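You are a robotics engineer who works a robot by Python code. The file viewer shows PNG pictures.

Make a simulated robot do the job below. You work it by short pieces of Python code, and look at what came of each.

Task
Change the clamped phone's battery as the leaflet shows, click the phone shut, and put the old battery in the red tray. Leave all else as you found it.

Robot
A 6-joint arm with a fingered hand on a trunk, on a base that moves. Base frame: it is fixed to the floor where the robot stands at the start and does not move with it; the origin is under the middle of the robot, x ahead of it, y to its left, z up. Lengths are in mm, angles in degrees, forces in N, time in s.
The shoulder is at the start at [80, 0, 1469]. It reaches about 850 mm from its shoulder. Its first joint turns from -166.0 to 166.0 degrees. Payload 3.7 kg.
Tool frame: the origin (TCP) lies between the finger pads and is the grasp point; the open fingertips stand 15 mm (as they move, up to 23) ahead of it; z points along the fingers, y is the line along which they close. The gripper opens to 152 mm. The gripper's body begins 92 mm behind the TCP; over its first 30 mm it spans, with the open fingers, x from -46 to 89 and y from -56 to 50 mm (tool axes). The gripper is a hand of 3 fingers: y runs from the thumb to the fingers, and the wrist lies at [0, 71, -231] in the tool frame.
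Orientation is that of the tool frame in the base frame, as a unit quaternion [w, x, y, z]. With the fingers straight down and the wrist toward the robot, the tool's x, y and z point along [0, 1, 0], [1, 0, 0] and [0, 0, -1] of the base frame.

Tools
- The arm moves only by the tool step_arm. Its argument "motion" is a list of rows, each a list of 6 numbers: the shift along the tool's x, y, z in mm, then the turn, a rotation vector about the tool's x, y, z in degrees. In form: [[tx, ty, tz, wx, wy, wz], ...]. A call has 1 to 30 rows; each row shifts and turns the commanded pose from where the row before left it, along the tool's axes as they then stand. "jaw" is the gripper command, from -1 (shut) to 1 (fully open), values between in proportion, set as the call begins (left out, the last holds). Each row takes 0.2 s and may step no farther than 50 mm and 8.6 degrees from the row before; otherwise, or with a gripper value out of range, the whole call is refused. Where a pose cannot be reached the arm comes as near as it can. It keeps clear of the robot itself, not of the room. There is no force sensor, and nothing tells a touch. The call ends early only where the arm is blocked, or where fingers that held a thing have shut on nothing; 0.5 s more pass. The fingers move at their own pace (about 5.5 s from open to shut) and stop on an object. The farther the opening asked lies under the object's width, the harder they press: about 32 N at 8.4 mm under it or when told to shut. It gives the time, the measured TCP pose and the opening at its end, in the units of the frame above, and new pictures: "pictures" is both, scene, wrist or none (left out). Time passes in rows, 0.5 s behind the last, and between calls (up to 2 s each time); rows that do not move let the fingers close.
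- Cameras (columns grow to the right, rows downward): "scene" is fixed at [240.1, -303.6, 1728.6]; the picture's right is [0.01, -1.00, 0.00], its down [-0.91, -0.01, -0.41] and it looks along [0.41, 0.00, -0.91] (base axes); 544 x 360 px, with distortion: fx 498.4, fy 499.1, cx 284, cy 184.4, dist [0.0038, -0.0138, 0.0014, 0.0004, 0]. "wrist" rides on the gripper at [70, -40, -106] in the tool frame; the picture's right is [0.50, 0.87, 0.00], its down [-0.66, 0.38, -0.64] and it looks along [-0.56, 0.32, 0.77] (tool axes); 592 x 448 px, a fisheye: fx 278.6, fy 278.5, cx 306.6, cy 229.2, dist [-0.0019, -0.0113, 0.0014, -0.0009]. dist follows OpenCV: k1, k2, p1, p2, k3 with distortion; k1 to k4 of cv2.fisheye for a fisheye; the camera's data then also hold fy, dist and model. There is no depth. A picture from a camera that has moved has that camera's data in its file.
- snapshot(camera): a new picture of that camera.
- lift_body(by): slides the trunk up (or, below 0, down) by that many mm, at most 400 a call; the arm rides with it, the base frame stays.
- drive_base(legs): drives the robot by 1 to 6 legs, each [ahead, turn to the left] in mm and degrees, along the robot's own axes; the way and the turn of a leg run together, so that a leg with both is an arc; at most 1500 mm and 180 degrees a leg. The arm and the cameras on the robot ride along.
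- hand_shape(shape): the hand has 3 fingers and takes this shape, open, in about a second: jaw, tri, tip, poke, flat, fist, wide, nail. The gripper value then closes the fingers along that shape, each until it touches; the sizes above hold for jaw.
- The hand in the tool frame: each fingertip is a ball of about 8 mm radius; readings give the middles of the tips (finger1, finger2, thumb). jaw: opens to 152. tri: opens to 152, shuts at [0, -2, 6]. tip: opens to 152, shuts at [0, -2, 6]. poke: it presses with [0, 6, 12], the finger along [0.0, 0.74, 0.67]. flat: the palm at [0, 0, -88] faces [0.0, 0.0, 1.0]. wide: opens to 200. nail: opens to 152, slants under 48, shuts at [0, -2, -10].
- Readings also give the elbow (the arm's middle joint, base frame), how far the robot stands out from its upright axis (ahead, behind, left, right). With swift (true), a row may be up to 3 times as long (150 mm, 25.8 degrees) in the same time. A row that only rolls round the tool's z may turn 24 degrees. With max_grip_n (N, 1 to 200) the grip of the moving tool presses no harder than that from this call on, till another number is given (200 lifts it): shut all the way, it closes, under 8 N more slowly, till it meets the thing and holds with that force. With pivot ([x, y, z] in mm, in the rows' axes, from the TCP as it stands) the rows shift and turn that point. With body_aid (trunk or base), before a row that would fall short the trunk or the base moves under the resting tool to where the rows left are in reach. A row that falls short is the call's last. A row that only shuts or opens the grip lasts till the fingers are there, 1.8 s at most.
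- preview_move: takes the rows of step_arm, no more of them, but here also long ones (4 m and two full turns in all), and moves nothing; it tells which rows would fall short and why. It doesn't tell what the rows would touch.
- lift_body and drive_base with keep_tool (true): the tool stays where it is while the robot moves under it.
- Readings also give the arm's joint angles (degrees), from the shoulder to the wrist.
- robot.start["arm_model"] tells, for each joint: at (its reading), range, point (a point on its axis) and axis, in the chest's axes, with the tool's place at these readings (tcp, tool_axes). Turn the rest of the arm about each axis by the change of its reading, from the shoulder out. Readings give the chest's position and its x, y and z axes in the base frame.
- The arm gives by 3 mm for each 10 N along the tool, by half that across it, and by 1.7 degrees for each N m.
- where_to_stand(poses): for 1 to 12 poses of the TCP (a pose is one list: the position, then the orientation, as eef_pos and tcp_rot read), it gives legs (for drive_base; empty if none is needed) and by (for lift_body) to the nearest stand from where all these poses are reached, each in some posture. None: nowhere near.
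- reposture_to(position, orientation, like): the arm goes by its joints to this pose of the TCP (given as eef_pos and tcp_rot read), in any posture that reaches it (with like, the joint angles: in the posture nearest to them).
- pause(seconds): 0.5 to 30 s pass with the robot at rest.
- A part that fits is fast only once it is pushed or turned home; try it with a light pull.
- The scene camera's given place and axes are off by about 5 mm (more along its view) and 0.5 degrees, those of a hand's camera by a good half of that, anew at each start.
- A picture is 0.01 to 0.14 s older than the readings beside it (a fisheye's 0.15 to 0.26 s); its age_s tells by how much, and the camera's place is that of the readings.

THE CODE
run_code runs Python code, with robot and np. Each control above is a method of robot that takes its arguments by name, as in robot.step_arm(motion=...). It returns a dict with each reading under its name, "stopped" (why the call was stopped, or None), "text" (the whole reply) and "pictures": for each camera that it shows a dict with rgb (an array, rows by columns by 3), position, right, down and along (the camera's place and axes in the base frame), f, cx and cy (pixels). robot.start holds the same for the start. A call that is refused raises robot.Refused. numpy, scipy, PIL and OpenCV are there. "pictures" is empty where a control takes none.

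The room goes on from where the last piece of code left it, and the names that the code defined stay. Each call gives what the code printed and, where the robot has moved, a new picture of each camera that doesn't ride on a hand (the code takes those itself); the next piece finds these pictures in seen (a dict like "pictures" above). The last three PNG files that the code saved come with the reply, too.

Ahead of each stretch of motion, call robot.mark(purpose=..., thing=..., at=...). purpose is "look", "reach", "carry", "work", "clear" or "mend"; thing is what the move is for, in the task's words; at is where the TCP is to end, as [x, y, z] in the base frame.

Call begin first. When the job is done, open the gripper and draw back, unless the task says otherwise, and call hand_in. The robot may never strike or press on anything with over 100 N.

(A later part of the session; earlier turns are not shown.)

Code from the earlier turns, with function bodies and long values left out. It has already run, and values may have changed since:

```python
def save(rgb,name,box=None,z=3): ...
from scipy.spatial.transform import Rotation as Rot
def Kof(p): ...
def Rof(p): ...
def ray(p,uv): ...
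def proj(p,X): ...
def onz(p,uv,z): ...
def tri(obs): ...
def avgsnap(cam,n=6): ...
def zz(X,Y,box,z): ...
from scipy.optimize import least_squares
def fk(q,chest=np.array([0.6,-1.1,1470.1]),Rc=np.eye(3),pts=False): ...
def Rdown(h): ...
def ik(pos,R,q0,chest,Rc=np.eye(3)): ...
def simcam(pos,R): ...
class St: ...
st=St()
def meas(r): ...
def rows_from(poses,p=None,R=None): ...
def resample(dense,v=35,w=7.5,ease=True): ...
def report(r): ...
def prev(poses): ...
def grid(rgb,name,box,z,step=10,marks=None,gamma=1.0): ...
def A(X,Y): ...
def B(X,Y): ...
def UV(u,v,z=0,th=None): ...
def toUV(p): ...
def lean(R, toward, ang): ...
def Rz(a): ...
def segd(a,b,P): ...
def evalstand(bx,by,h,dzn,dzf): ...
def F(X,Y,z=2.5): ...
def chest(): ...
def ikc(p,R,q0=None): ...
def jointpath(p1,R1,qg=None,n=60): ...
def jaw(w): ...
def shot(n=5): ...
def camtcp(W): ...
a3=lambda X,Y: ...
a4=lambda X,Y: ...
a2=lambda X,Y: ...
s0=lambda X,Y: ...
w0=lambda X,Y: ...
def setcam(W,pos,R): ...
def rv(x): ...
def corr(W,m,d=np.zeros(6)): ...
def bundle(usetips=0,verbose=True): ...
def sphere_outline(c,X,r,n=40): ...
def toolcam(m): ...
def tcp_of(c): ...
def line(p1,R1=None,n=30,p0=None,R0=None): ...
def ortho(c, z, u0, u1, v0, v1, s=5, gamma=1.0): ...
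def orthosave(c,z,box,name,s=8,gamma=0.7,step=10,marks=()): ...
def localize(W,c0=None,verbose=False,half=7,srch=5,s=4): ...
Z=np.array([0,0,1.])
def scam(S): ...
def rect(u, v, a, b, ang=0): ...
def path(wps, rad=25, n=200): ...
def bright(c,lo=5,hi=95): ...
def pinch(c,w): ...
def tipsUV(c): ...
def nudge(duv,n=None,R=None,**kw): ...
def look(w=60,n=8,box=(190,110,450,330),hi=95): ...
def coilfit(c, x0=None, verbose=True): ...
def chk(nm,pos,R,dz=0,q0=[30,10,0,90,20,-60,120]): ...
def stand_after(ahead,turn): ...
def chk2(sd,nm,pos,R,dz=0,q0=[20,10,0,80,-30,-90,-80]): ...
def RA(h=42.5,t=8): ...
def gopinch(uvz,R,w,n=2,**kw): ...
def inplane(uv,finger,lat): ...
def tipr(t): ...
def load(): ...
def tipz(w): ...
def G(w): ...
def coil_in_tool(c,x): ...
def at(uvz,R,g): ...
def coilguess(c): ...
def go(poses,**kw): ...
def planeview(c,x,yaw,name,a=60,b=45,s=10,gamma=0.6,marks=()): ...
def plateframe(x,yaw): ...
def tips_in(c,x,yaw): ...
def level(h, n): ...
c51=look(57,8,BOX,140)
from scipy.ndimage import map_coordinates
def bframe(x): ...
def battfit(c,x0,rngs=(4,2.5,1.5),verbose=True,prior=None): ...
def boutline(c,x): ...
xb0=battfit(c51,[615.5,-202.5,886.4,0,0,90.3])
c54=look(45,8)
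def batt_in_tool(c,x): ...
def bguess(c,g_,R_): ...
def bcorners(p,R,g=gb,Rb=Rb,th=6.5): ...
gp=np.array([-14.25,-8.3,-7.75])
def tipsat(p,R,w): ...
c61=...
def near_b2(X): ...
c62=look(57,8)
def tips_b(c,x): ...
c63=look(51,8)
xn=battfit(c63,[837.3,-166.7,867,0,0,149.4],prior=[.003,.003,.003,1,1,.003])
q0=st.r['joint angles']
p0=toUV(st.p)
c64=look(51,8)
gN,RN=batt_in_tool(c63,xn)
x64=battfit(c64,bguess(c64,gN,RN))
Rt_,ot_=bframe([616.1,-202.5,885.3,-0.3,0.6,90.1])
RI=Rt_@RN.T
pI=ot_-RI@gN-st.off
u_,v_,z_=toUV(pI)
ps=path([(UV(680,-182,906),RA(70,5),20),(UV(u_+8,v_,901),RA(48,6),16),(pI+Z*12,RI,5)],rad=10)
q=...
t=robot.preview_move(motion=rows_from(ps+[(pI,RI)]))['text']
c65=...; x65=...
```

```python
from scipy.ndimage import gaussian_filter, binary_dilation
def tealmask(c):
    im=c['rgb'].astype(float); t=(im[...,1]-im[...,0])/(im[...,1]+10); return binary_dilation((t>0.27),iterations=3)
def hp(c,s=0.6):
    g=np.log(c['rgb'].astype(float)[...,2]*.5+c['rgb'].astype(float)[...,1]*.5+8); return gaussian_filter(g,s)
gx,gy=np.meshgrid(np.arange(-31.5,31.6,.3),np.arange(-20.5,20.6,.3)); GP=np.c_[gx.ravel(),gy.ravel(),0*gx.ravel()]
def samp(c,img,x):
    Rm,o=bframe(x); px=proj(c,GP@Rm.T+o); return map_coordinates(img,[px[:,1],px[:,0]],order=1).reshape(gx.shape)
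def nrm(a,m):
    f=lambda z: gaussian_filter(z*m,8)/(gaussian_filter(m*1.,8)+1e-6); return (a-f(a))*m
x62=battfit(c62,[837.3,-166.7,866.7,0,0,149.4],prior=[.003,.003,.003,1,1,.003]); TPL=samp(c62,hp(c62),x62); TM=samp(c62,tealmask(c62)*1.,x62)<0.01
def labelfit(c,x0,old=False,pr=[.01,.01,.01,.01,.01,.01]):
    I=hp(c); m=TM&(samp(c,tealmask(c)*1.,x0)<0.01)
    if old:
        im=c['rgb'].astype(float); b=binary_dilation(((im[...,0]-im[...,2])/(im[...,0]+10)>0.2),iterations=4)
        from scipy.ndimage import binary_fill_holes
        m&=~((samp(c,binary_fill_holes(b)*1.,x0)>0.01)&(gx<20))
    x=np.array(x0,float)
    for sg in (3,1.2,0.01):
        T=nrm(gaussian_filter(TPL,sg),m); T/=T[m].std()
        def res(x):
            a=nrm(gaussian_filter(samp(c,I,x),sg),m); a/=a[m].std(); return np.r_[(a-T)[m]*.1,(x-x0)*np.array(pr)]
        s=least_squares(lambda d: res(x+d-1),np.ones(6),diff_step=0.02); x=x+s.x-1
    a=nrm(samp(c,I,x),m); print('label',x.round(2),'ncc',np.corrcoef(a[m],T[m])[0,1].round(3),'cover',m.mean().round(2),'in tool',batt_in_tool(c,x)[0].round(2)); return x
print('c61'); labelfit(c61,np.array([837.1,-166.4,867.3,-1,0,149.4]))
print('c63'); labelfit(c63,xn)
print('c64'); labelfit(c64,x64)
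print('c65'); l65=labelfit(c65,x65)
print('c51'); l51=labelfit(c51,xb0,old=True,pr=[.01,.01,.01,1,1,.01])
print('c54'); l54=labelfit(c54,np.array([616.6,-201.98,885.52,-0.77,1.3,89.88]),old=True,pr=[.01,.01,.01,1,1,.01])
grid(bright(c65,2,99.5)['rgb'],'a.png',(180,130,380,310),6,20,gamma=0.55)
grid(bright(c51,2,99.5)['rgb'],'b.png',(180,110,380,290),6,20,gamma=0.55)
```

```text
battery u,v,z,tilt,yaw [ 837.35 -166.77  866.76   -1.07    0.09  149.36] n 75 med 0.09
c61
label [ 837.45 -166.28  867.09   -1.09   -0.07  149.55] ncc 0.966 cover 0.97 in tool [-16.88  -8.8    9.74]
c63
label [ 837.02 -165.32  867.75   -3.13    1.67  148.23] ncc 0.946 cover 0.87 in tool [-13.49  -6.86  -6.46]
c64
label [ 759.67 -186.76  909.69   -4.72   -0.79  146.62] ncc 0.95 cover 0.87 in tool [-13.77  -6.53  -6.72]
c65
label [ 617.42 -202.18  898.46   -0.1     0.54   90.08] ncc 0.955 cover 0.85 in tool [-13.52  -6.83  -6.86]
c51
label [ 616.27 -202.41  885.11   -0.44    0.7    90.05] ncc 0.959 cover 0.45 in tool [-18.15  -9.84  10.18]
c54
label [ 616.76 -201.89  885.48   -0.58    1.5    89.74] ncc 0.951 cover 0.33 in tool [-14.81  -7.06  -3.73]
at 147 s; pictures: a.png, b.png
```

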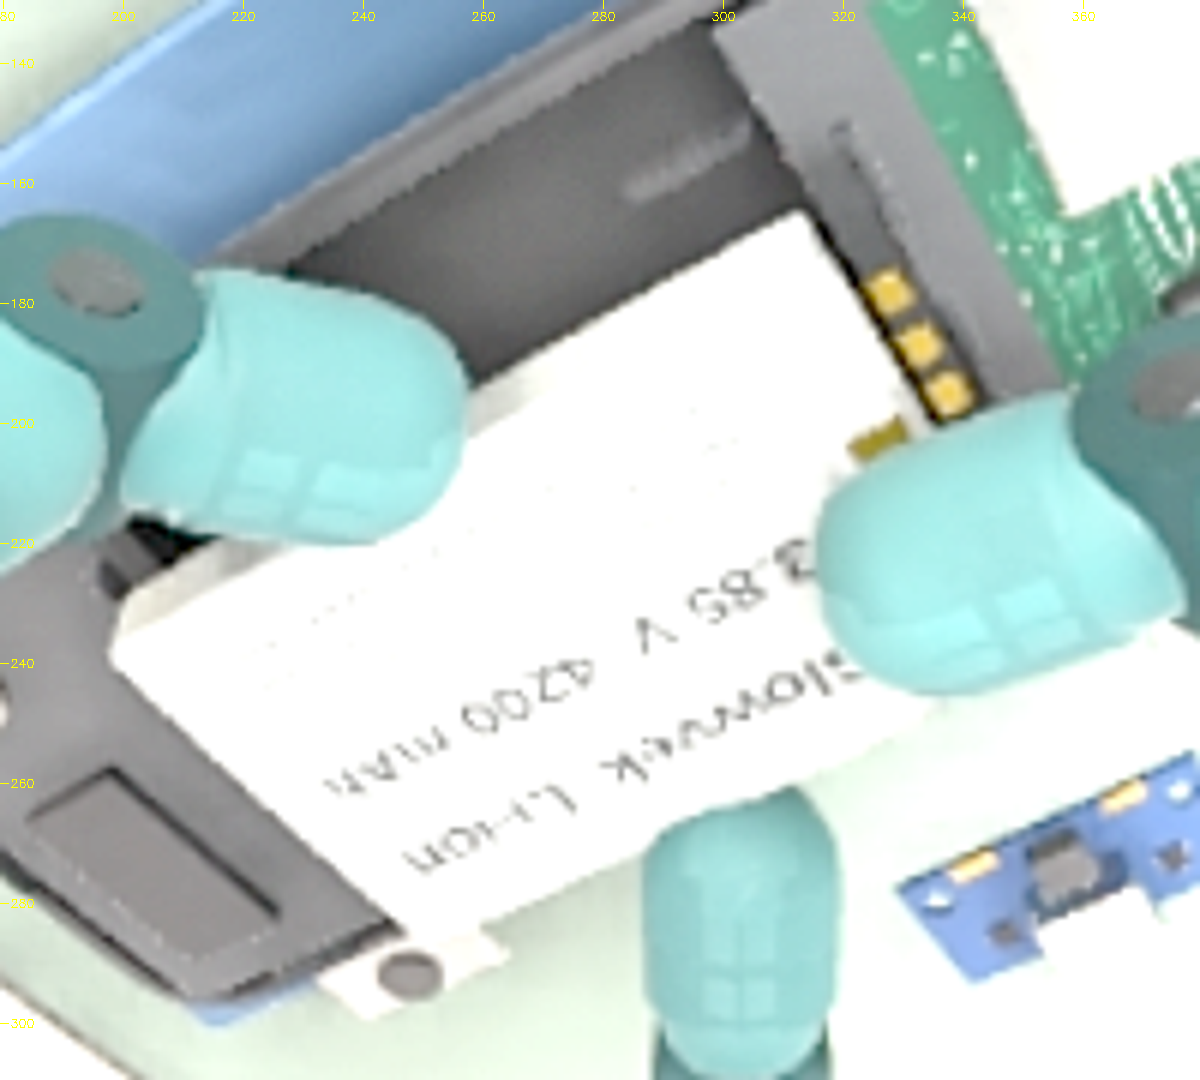

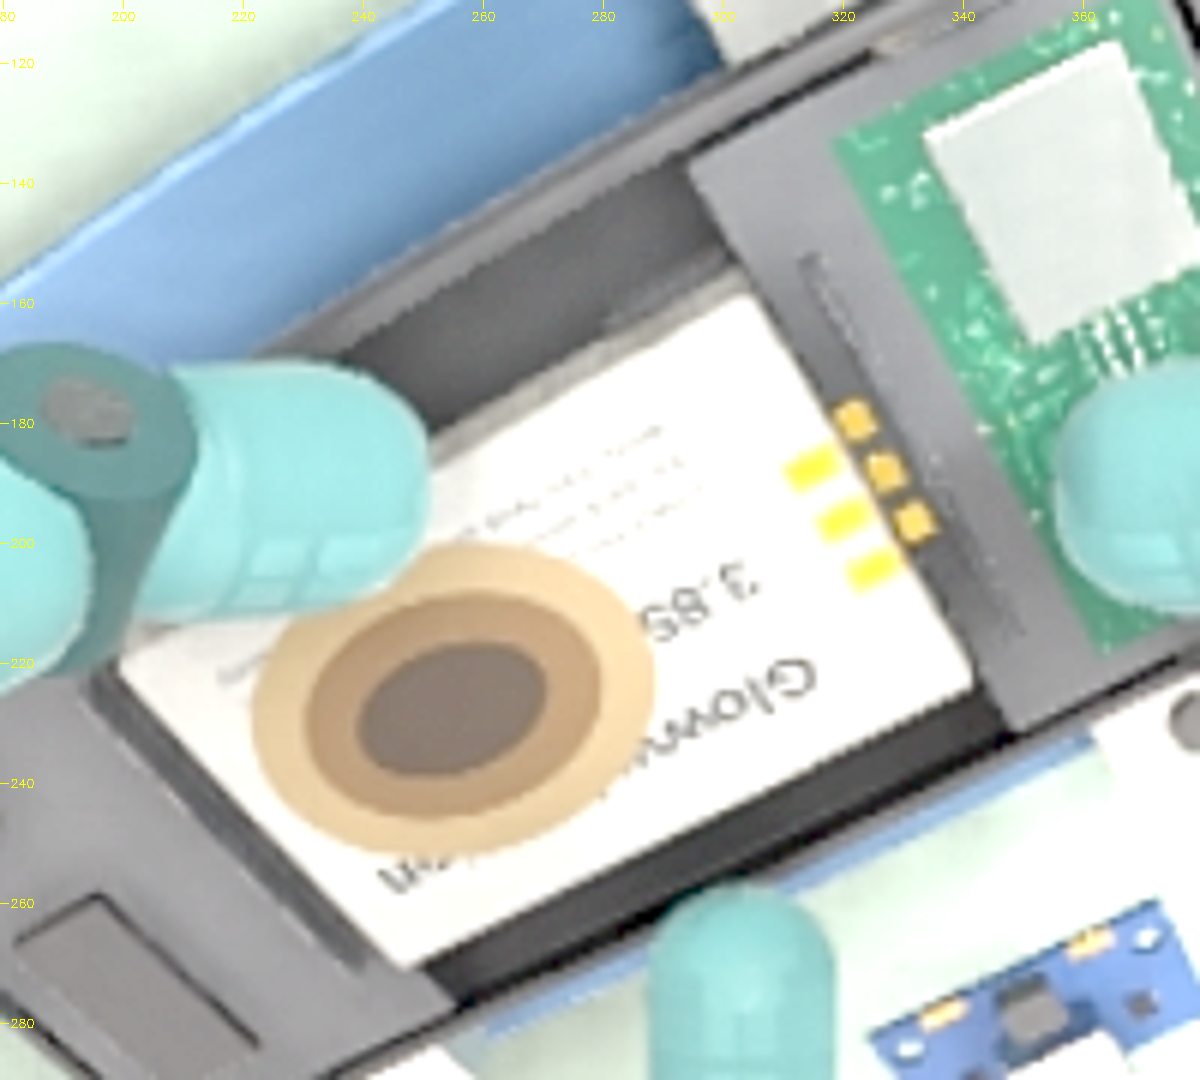

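```python
gN,RN=batt_in_tool(c65,l65)
nudge((-1.15,-0.25,-6.5),n=2)
W=shot(10); c66=localize(W); l66=labelfit(c66,bguess(c66,gN,RN)); print(tipsUV(c66).round(1).tolist())
grid(c66['rgb'],'a.png',(180,130,380,310),6,20,gamma=0.55)
```

```text
t 148.0 stop None | pos [638.4 -55.1 886.8] err [-0.5 -0.8 -1. ] roterr(base) [-0.09 -0.02  0.05] w 44.3 tips [[14.8, 8.2, -15.5], [-29.4, 17.6, -8.3], [-0.2, -32.6, -8.8]] q [23.8, 21.6, 0.0, 66.8, -26.6, -111.6, -58.4] chest [194.0, 13.9, 1469.6]
chest tilt [0.0001, -0.0001, 1.0]
landmarks 28 median px 0.29 corr [ 0.59 -0.78 -0.26  0.02 -0.08  0.11]
true tcp [639.62 -54.99 886.62] uv [ 614.21 -186.77  886.62] off [ 0.68 -0.67 -1.23] roff [ 0.13 -0.04 -0.  ]
label [ 615.08 -202.54  891.83    0.02    0.41   89.9 ] ncc 0.955 cover 0.86 in tool [-13.52  -6.83  -6.85]
[[612.8, -171.6, 903.8], [644.1, -203.7, 894.5], [586.1, -204.6, 892.2]]
at 148 s; pictures: scene, a.png
```

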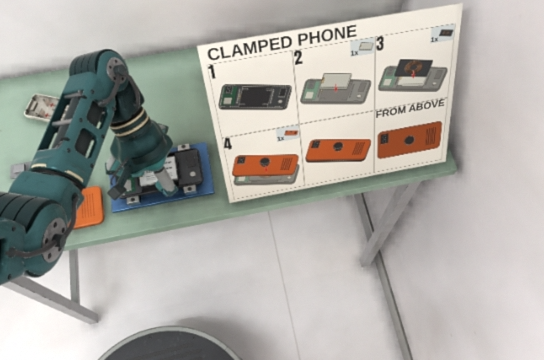

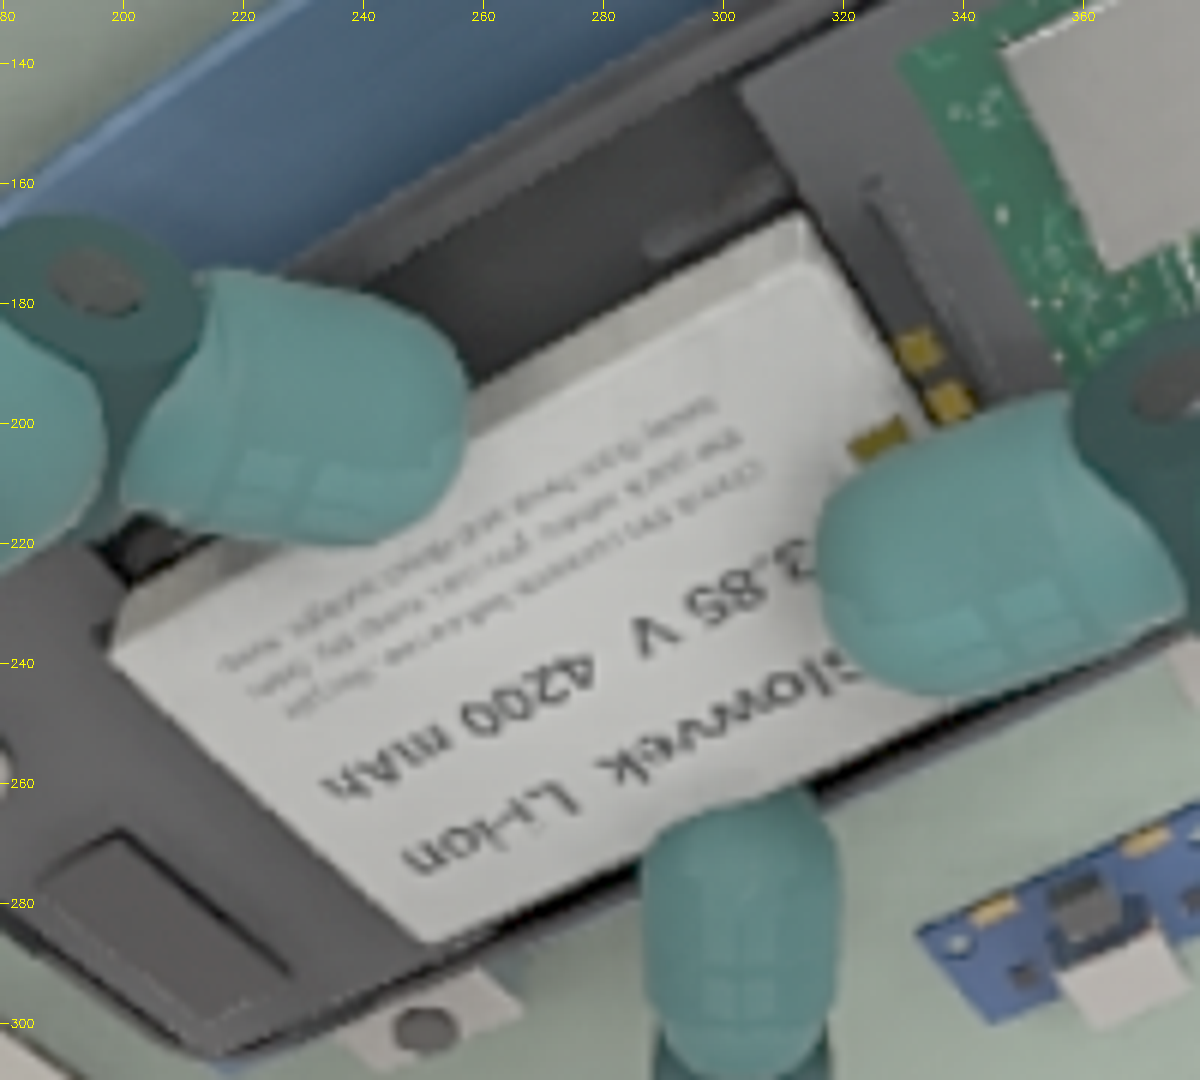

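```python
nudge((0.8,0.1,-3.4),n=2)
W=shot(10); c67=localize(W); l67=labelfit(c67,bguess(c67,gN,RN)); print(tipsUV(c67).round(1).tolist())
grid(c67['rgb'],'a.png',(180,130,380,310),6,20,gamma=0.55)
```

```text
t 148.9 stop None | pos [640.8 -52.7 883.4] err [ 1.1  1.4 -1. ] roterr(base) [-0.09 -0.02  0.05] w 44.3 tips [[14.8, 8.2, -15.5], [-29.4, 17.6, -8.3], [-0.2, -32.6, -8.8]] q [23.7, 22.0, 0.0, 65.4, -26.4, -110.8, -57.8] chest [194.0, 13.9, 1469.6]
chest tilt [0.0001, -0.0001, 1.0]
landmarks 28 median px 0.24 corr [-0.49 -0.68  0.2   0.01 -0.08  0.15]
true tcp [641.15 -54.05 883.89] uv [ 615.9  -186.18  883.89] off [ 1.45  0.   -0.56] roff [ 0.09 -0.05  0.01]
label [ 616.77 -201.98  889.12    0.      0.43   90.  ] ncc 0.954 cover 0.86 in tool [-13.56  -6.86  -6.86]
[[614.5, -171.0, 901.1], [645.8, -203.1, 891.8], [587.8, -204.0, 889.5]]
at 149 s; pictures: scene, a.png
```

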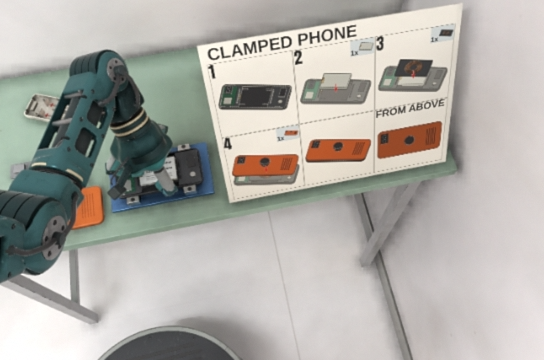

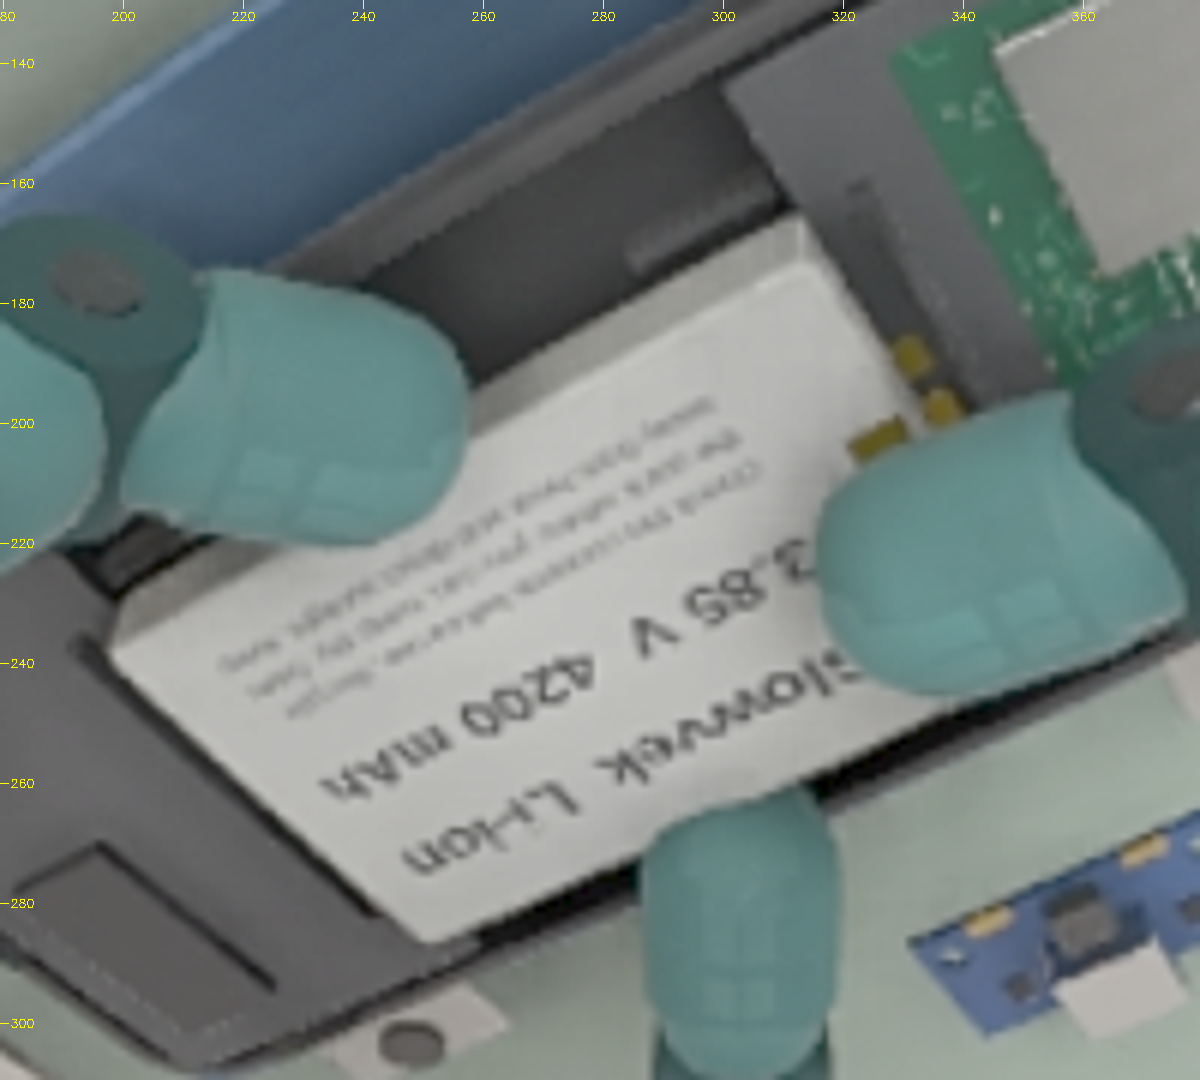

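```python
robot.mark(purpose='work',thing='new battery',at=(st.p-Z*4).round(1).tolist())
nudge((-0.15,-0.2,-3.8),n=2)
W=shot(10); c68=localize(W); l68=labelfit(c68,bguess(c68,gN,RN)); print(tipsUV(c68).round(1).tolist())
grid(c68['rgb'],'a.png',(180,130,380,310),6,20,gamma=0.55)
```

```text
t 149.8 stop None | pos [639.9 -53.3 882.5] err [0.3 1.  1.9] roterr(base) [-0.45  0.02 -0.06] w 44.1 tips [[14.8, 8.2, -15.5], [-29.4, 17.6, -8.3], [-0.3, -31.8, -8.7]] q [23.5, 22.3, 0.0, 64.6, -26.6, -110.4, -57.4] chest [193.9, 12.7, 1469.2]
chest tilt [-0.0007, -0.0002, 1.0]
landmarks 28 median px 0.34 corr [-0.72 -0.77  0.02  0.09 -0.08  0.06]
true tcp [640.84 -54.19 881.98] uv [ 615.57 -186.24  881.98] off [1.24 0.1  1.33] roff [-0.23  0.09 -0.03]
label [ 616.7  -202.06  887.67    0.3     1.37   89.74] ncc 0.954 cover 0.85 in tool [-13.69  -6.63  -7.24]
[[614.2, -171.0, 899.1], [645.5, -203.1, 889.9], [588.2, -203.7, 887.7]]
at 150 s; pictures: scene, a.png
```

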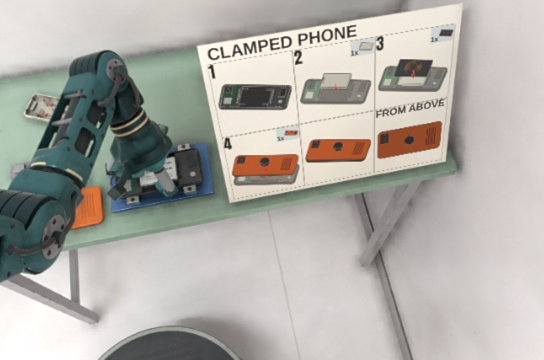

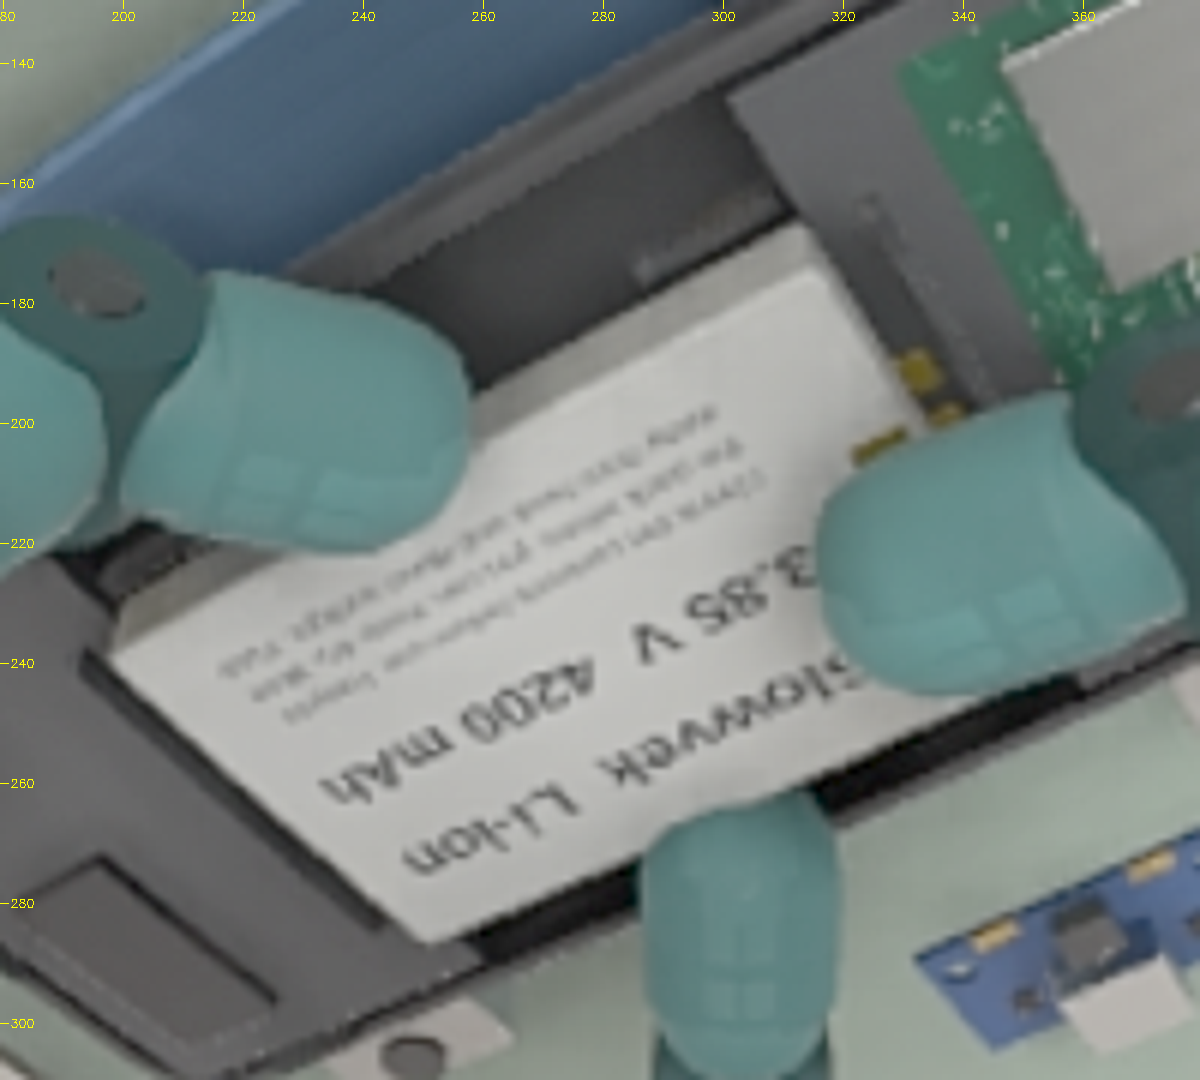

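```python
p=st.p.copy()
go([(p+Z*d,st.R) for d in (1.5,2.2,3,6,10,14)],jaw=jaw(55))
W=shot(10); c69=localize(W); l69=labelfit(c69,np.array([616.5,-202.2,886,0,0.7,90])); print(tipsUV(c69).round(1).tolist())
grid(c69['rgb'],'a.png',(180,110,380,290),6,20,gamma=0.55)
```

```text
t 151.5 stop None | pos [640.7 -52.9 892.9] err [ 1.1  1.4 -1.7] roterr(base) [-0.03 -0.16 -0.06] w 50.9 tips [[17.9, 9.8, -16.3], [-35.9, 21.4, 0.1], [-0.1, -34.6, -6.0]] q [23.7, 21.8, 0.0, 68.1, -26.8, -112.8, -58.9] chest [193.7, 12.6, 1470.2]
chest tilt [0.0001, 0.0, 1.0]
landmarks 28 median px 0.3 corr [ 0.55 -0.23 -0.03  0.08 -0.26  0.04]
true tcp [641.47 -54.18 893.46] uv [ 616.19 -186.36  893.46] off [ 1.88  0.11 -1.18] roff [ 0.02 -0.25 -0.02]
label [ 616.65 -202.05  885.31   -0.26    0.69   90.04] ncc 0.964 cover 0.92 in tool [-14.13  -8.44   6.46]
[[614.4, -167.8, 911.8], [653.1, -206.0, 893.1], [586.4, -204.8, 896.0]]
at 152 s; pictures: scene, a.png
```

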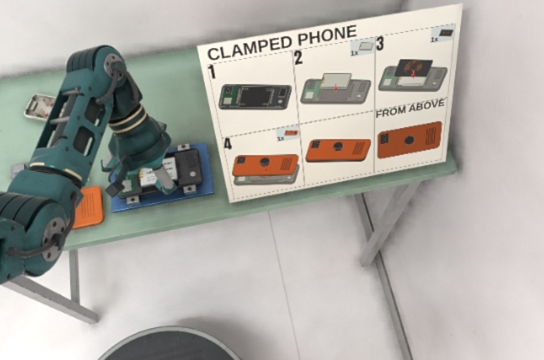

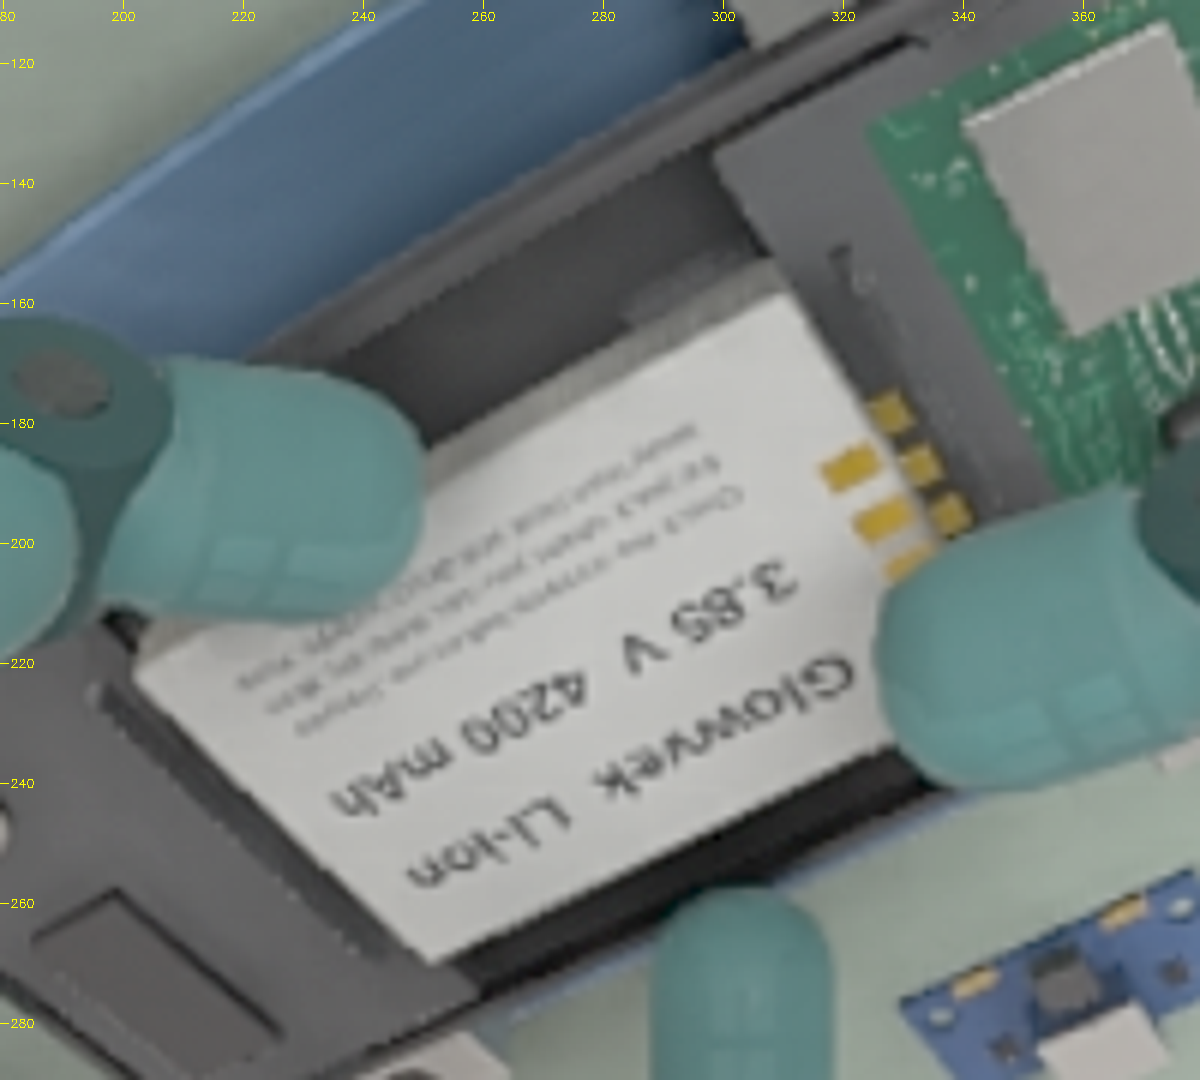

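```python
RP=Rdown(50); st.off=np.array([0.8,-0.6,-1.2])
pc=UV(615.6,-202.4,885.0)-st.off
robot.mark(purpose='work',thing='new battery',at=(pc-Z*5).round(1).tolist())
ps=line(pc+Z*7,RP,7)[1:]+[(pc+Z*d,RP) for d in (3,0,-2.5,-5)]
prev(ps); go(ps,jaw=jaw(14))
W=shot(8); c70=localize(W); l70=labelfit(c70,l69,pr=[.01,.01,.01,1,1,.01]); print(tipsUV(c70).round(1).tolist())
grid(c70['rgb'],'a.png',(180,110,400,300),6,20,gamma=0.55)
```

```text
every row is in reach
fingertips at the last pose, as now bent (base frame): [[637.0, -49.0, 897.0], [686.0, -76.0, 881.0], [622.0, -95.0, 888.0]]
t 154.0 stop None | pos [644.1 -68.9 883.9] err [0.7 0.5 2.7] roterr(base) [ 0.22 -0.08 -0.24] w 15.3 tips [[13.5, 6.7, -10.3], [-12.8, 7.2, -10.7], [-0.3, -15.3, -11.1]] q [21.5, 22.5, 0.0, 63.5, -34.1, -107.4, -60.7] chest [193.1, 14.7, 1469.6]
chest tilt [-0.0013, 0.0002, 1.0]
landmarks 26 median px 0.29 corr [ 0.67  0.76  0.09  0.03 -0.03  0.02]
true tcp [644.07 -70.02 883.62] uv [ 615.44 -202.4   883.62] off [ 0.64 -0.63  2.42] roff [ 0.17 -0.13 -0.26]
label [ 617.   -202.16  884.92   -0.39    0.24   89.81] ncc 0.885 cover 0.33 in tool [-0.77  1.39 -1.3 ]
[[612.4, -187.7, 893.9], [628.9, -208.1, 894.3], [603.5, -212.0, 894.7]]
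at 154 s; pictures: scene, a.png
```

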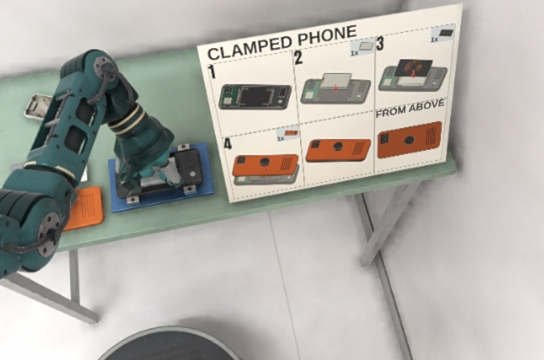

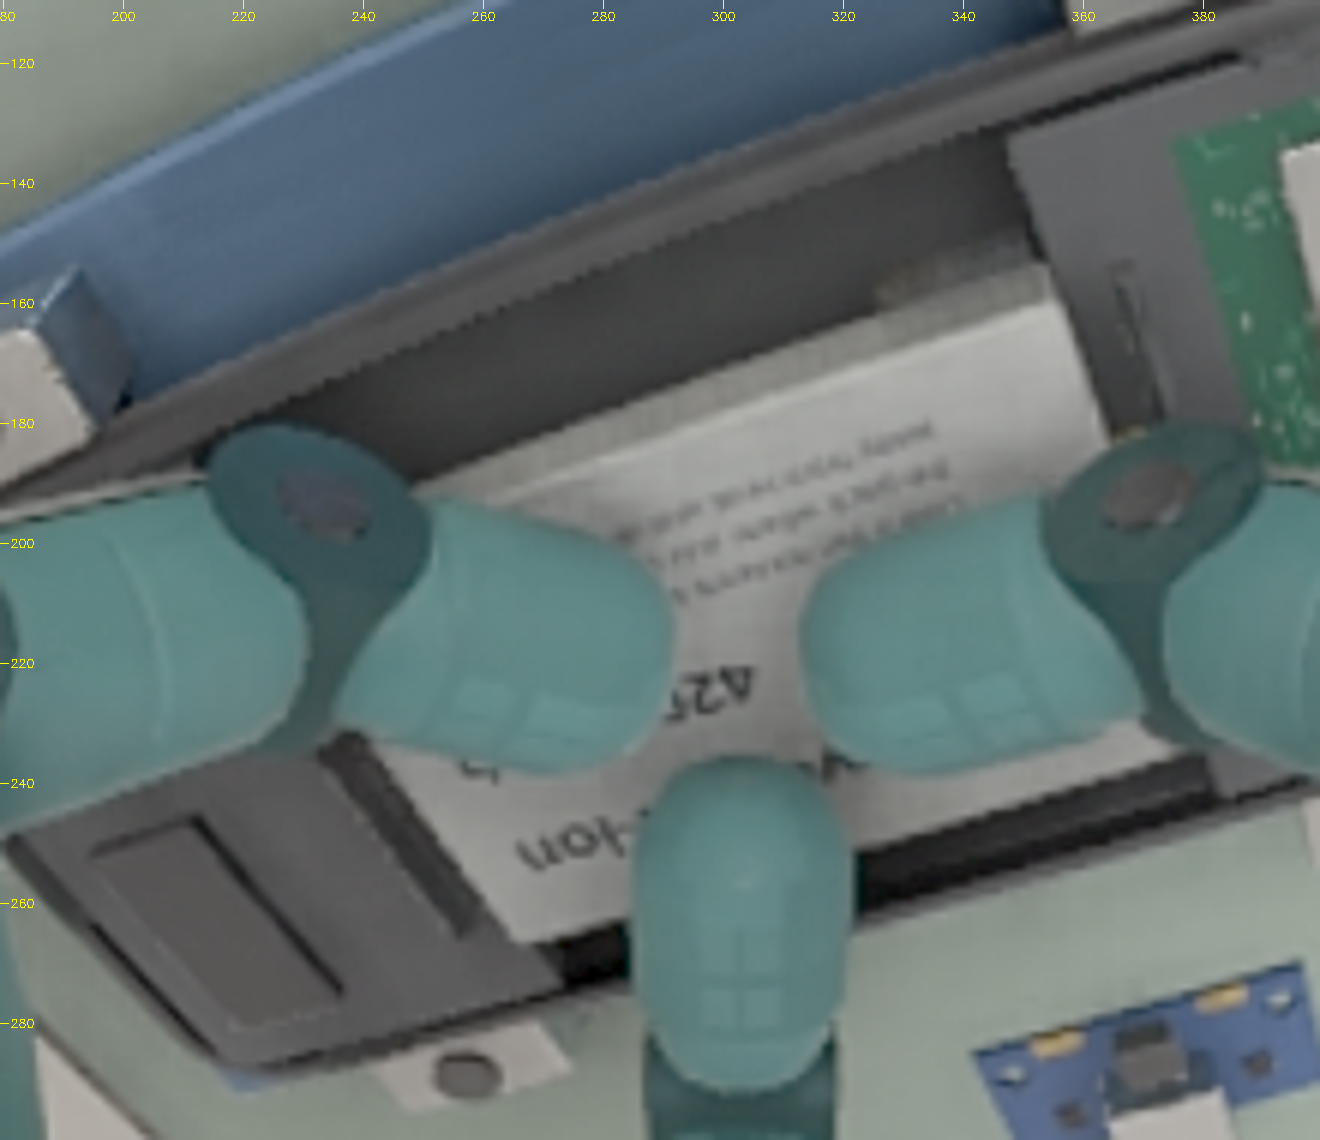

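```python
go([(pc-Z*9,RP)])
RL=RA(42.5,7); st.off=np.array([0.8,-0.3,-1.3])
pL=UV(615.7,-202.4,889.7)-RL@gp-st.off; print(toUV(pL))
robot.mark(purpose='work',thing='new battery',at=pL.round(1).tolist())
go([(pc-Z*3,RP),(pc+Z*5,RP)])
ps=line(pL+Z*10,RL,9)[1:]+[(pL+Z*7,RL),(pL+Z*4.5,RL)]
go(ps,jaw=jaw(56))
W=shot(8); c71=localize(W); l71=labelfit(c71,l69); print(tips_b(c71,l71).tolist(),tipsUV(c71).round(1).tolist())
grid(c71['rgb'],'a.png',(180,110,400,300),6,20,gamma=0.55)
```

```text
t 154.7 stop None | pos [644.3 -69.2 883.9] err [0.9 0.2 6.7] roterr(base) [ 0.03 -0.25 -0.24] w 14.9 tips [[13.5, 6.7, -10.3], [-12.8, 6.9, -11.7], [-0.4, -13.7, -11.5]] q [21.6, 22.7, 0.0, 63.0, -34.1, -107.1, -60.5] chest [191.0, 14.8, 1470.4]
chest tilt [-0.0025, 0.0006, 1.0]
[ 614.89 -184.63  885.32]
t 155.6 stop None | pos [645.4 -69.  890. ] err [ 2.   0.4 -1.2] roterr(base) [ 0.25  0.03 -0.24] w 13.9 tips [[13.1, 7.8, -8.5], [-14.8, 8.5, -9.0], [-0.2, -16.7, -9.0]] q [21.5, 22.3, 0.0, 65.3, -34.3, -108.8, -61.7] chest [194.3, 14.0, 1469.5]
chest tilt [0.0, 0.0001, 1.0]
t 158.1 stop None | pos [639.9 -51.8 889.5] err [ 0.1  1.  -0.3] roterr(base) [ 0.06  0.22 -0.12] w 53.5 tips [[31.2, 17.8, -5.3], [-30.6, 18.1, -5.0], [0.1, -35.2, -5.6]] q [23.5, 24.4, 0.0, 62.0, -26.3, -112.9, -58.1] chest [194.2, 13.9, 1469.7]
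chest tilt [0.0, 0.0, 1.0]
landmarks 30 median px 0.31 corr [-0.77 -0.59 -0.26  0.05 -0.17  0.05]
true tcp [640.53 -51.67 889.03] uv [ 615.79 -183.71  889.03] off [ 0.69  1.08 -0.79] roff [ 0.39  0.06 -0.04]
label [ 616.61 -202.12  885.31   -0.41    0.86   90.02] ncc 0.977 cover 0.99 in tool [-16.56  -8.79   1.32]
[[53.2, 1.5, 14.0], [0.6, -30.2, 6.9], [0.0, 31.3, 6.5]] [[615.3, -148.8, 898.9], [646.9, -201.4, 891.8], [585.4, -202.0, 892.3]]
at 158 s; pictures: scene, a.png
```

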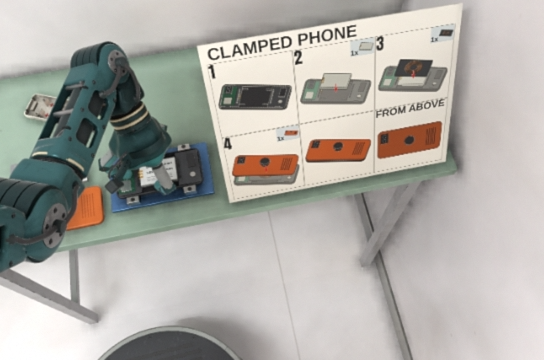

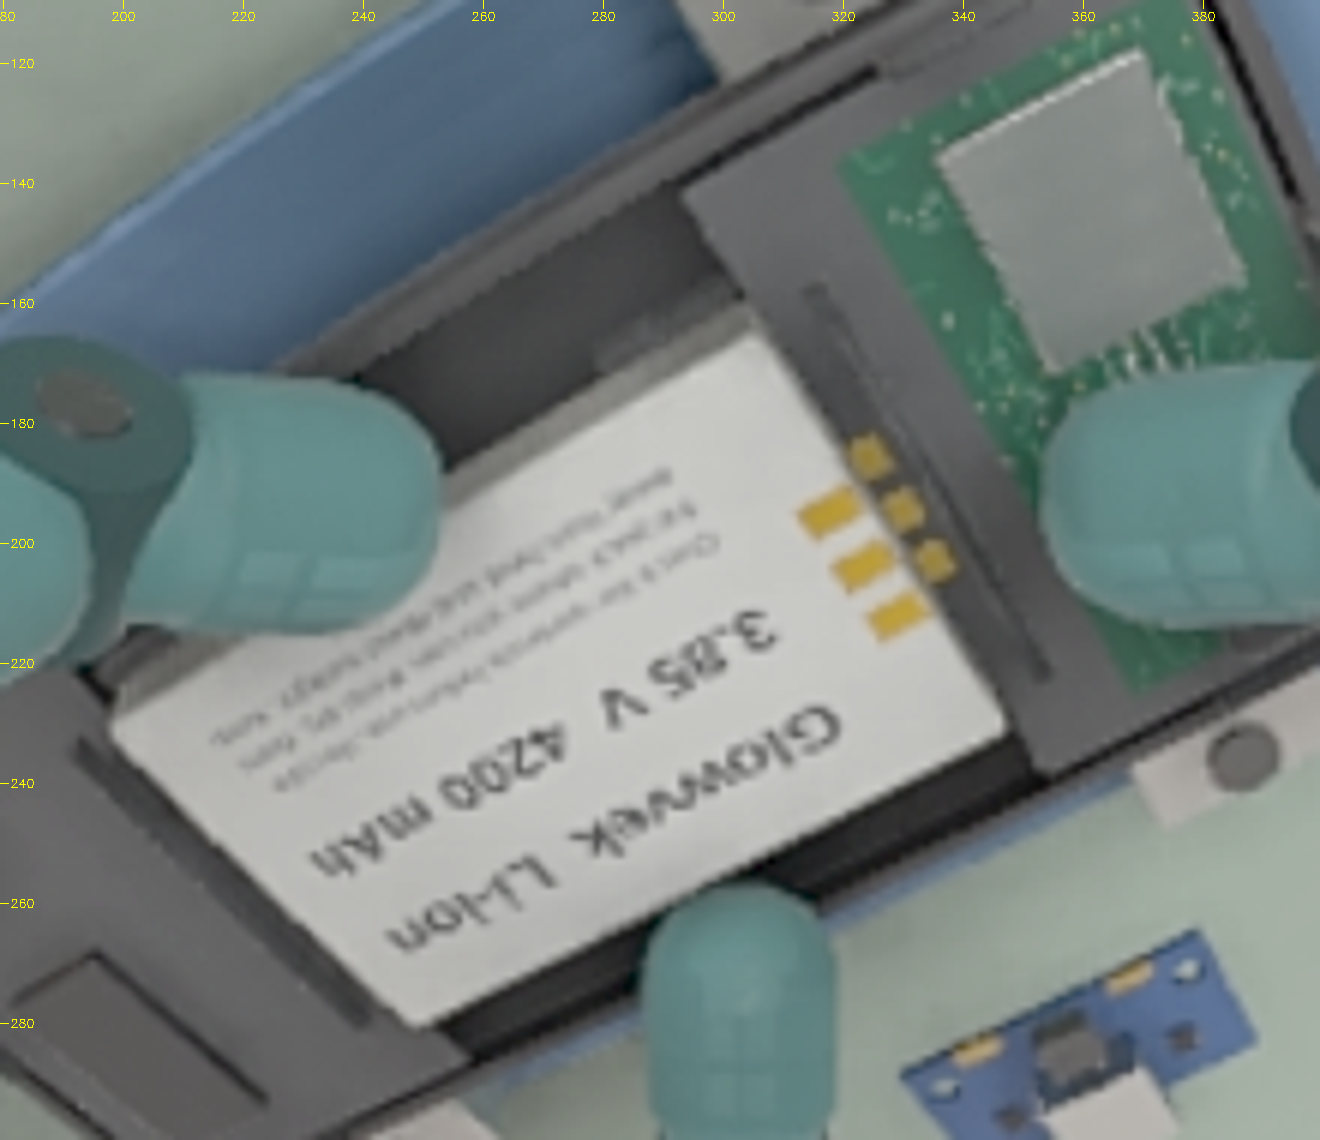

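```python
print(battfit(c71,l71))
p=st.p+UV(0.3,-1.0,0)
go([(p-Z*1.8,st.R),(p-Z*3.2,st.R),(p-Z*4.3,st.R)]+[(p-Z*4.3,st.R)]*3,jaw=jaw(40),max_grip_n=3)
W=shot(8); c72=localize(W); l72=labelfit(c72,l71); print(tips_b(c72,l72).tolist(),tipsUV(c72).round(1).tolist())
grid(c72['rgb'],'a.png',(180,110,400,300),6,20,gamma=0.55)
nudge((0,0,2.8),n=2)
W=shot(8); c73=localize(W); l73=labelfit(c73,l72+np.array([0,0,1,0,0,0])); print(tips_b(c73,l73).tolist(),tipsUV(c73).round(1).tolist())
grid(c73['rgb'],'b.png',(180,110,400,300),6,20,gamma=0.55)
```

```text
battery u,v,z,tilt,yaw [ 616.67 -202.41  885.1    -0.36    0.55   90.03] n 75 med 0.08
[ 616.67 -202.41  885.1    -0.36    0.55   90.03]
t 159.4 stop None | pos [641.4 -51.4 884.6] err [ 1.1  2.3 -0.9] roterr(base) [ 0.06  0.22 -0.12] w 47.9 tips [[24.9, 14.2, -11.0], [-28.8, 16.9, -9.8], [-0.3, -33.9, -7.7]] q [23.7, 24.9, 0.0, 60.3, -26.3, -111.8, -57.6] chest [194.0, 14.0, 1469.7]
chest tilt [-0.0002, 0.0, 1.0]
landmarks 30 median px 0.29 corr [-0.29 -0.79  0.34  0.04 -0.09  0.03]
true tcp [641.11 -53.33 884.39] uv [ 616.01 -185.46  884.39] off [ 0.77  0.34 -1.13] roff [ 0.25  0.11 -0.11]
label [ 616.65 -202.63  885.34   -0.51    0.81   89.9 ] ncc 0.966 cover 0.99 in tool [-14.91  -8.01  -3.11]
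[[44.1, 1.2, 14.0], [-0.2, -28.4, 7.1], [-1.2, 29.8, 4.1]] [[615.7, -158.4, 898.9], [645.2, -202.9, 892.0], [586.9, -203.7, 889.9]]
t 160.0 stop None | pos [640.  -52.  886.6] err [-0.3  1.7 -1.7] roterr(base) [ 0.21  0.28 -0.12] w 47.9 tips [[24.9, 14.2, -11.0], [-28.8, 16.9, -9.8], [-0.3, -33.9, -7.7]] q [23.7, 24.7, 0.0, 61.1, -26.3, -112.2, -58.0] chest [194.6, 13.7, 1469.6]
chest tilt [0.0002, -0.0001, 1.0]
landmarks 30 median px 0.3 corr [-0.04 -0.92 -1.07  0.03 -0.1   0.11]
true tcp [641.   -53.28 884.88] uv [ 615.92 -185.39  884.88] off [ 0.66  0.38 -3.43] roff [ 0.34  0.09 -0.03]
label [ 616.57 -202.6   885.53   -0.45    0.14   89.97] ncc 0.967 cover 0.99 in tool [-14.97  -8.05  -2.85]
[[44.1, 1.1, 14.3], [-0.2, -28.5, 7.0], [-1.1, 29.7, 4.7]] [[615.5, -158.4, 899.5], [645.1, -202.8, 892.5], [586.9, -203.7, 890.3]]
at 160 s; pictures: scene, a.png, b.png
```

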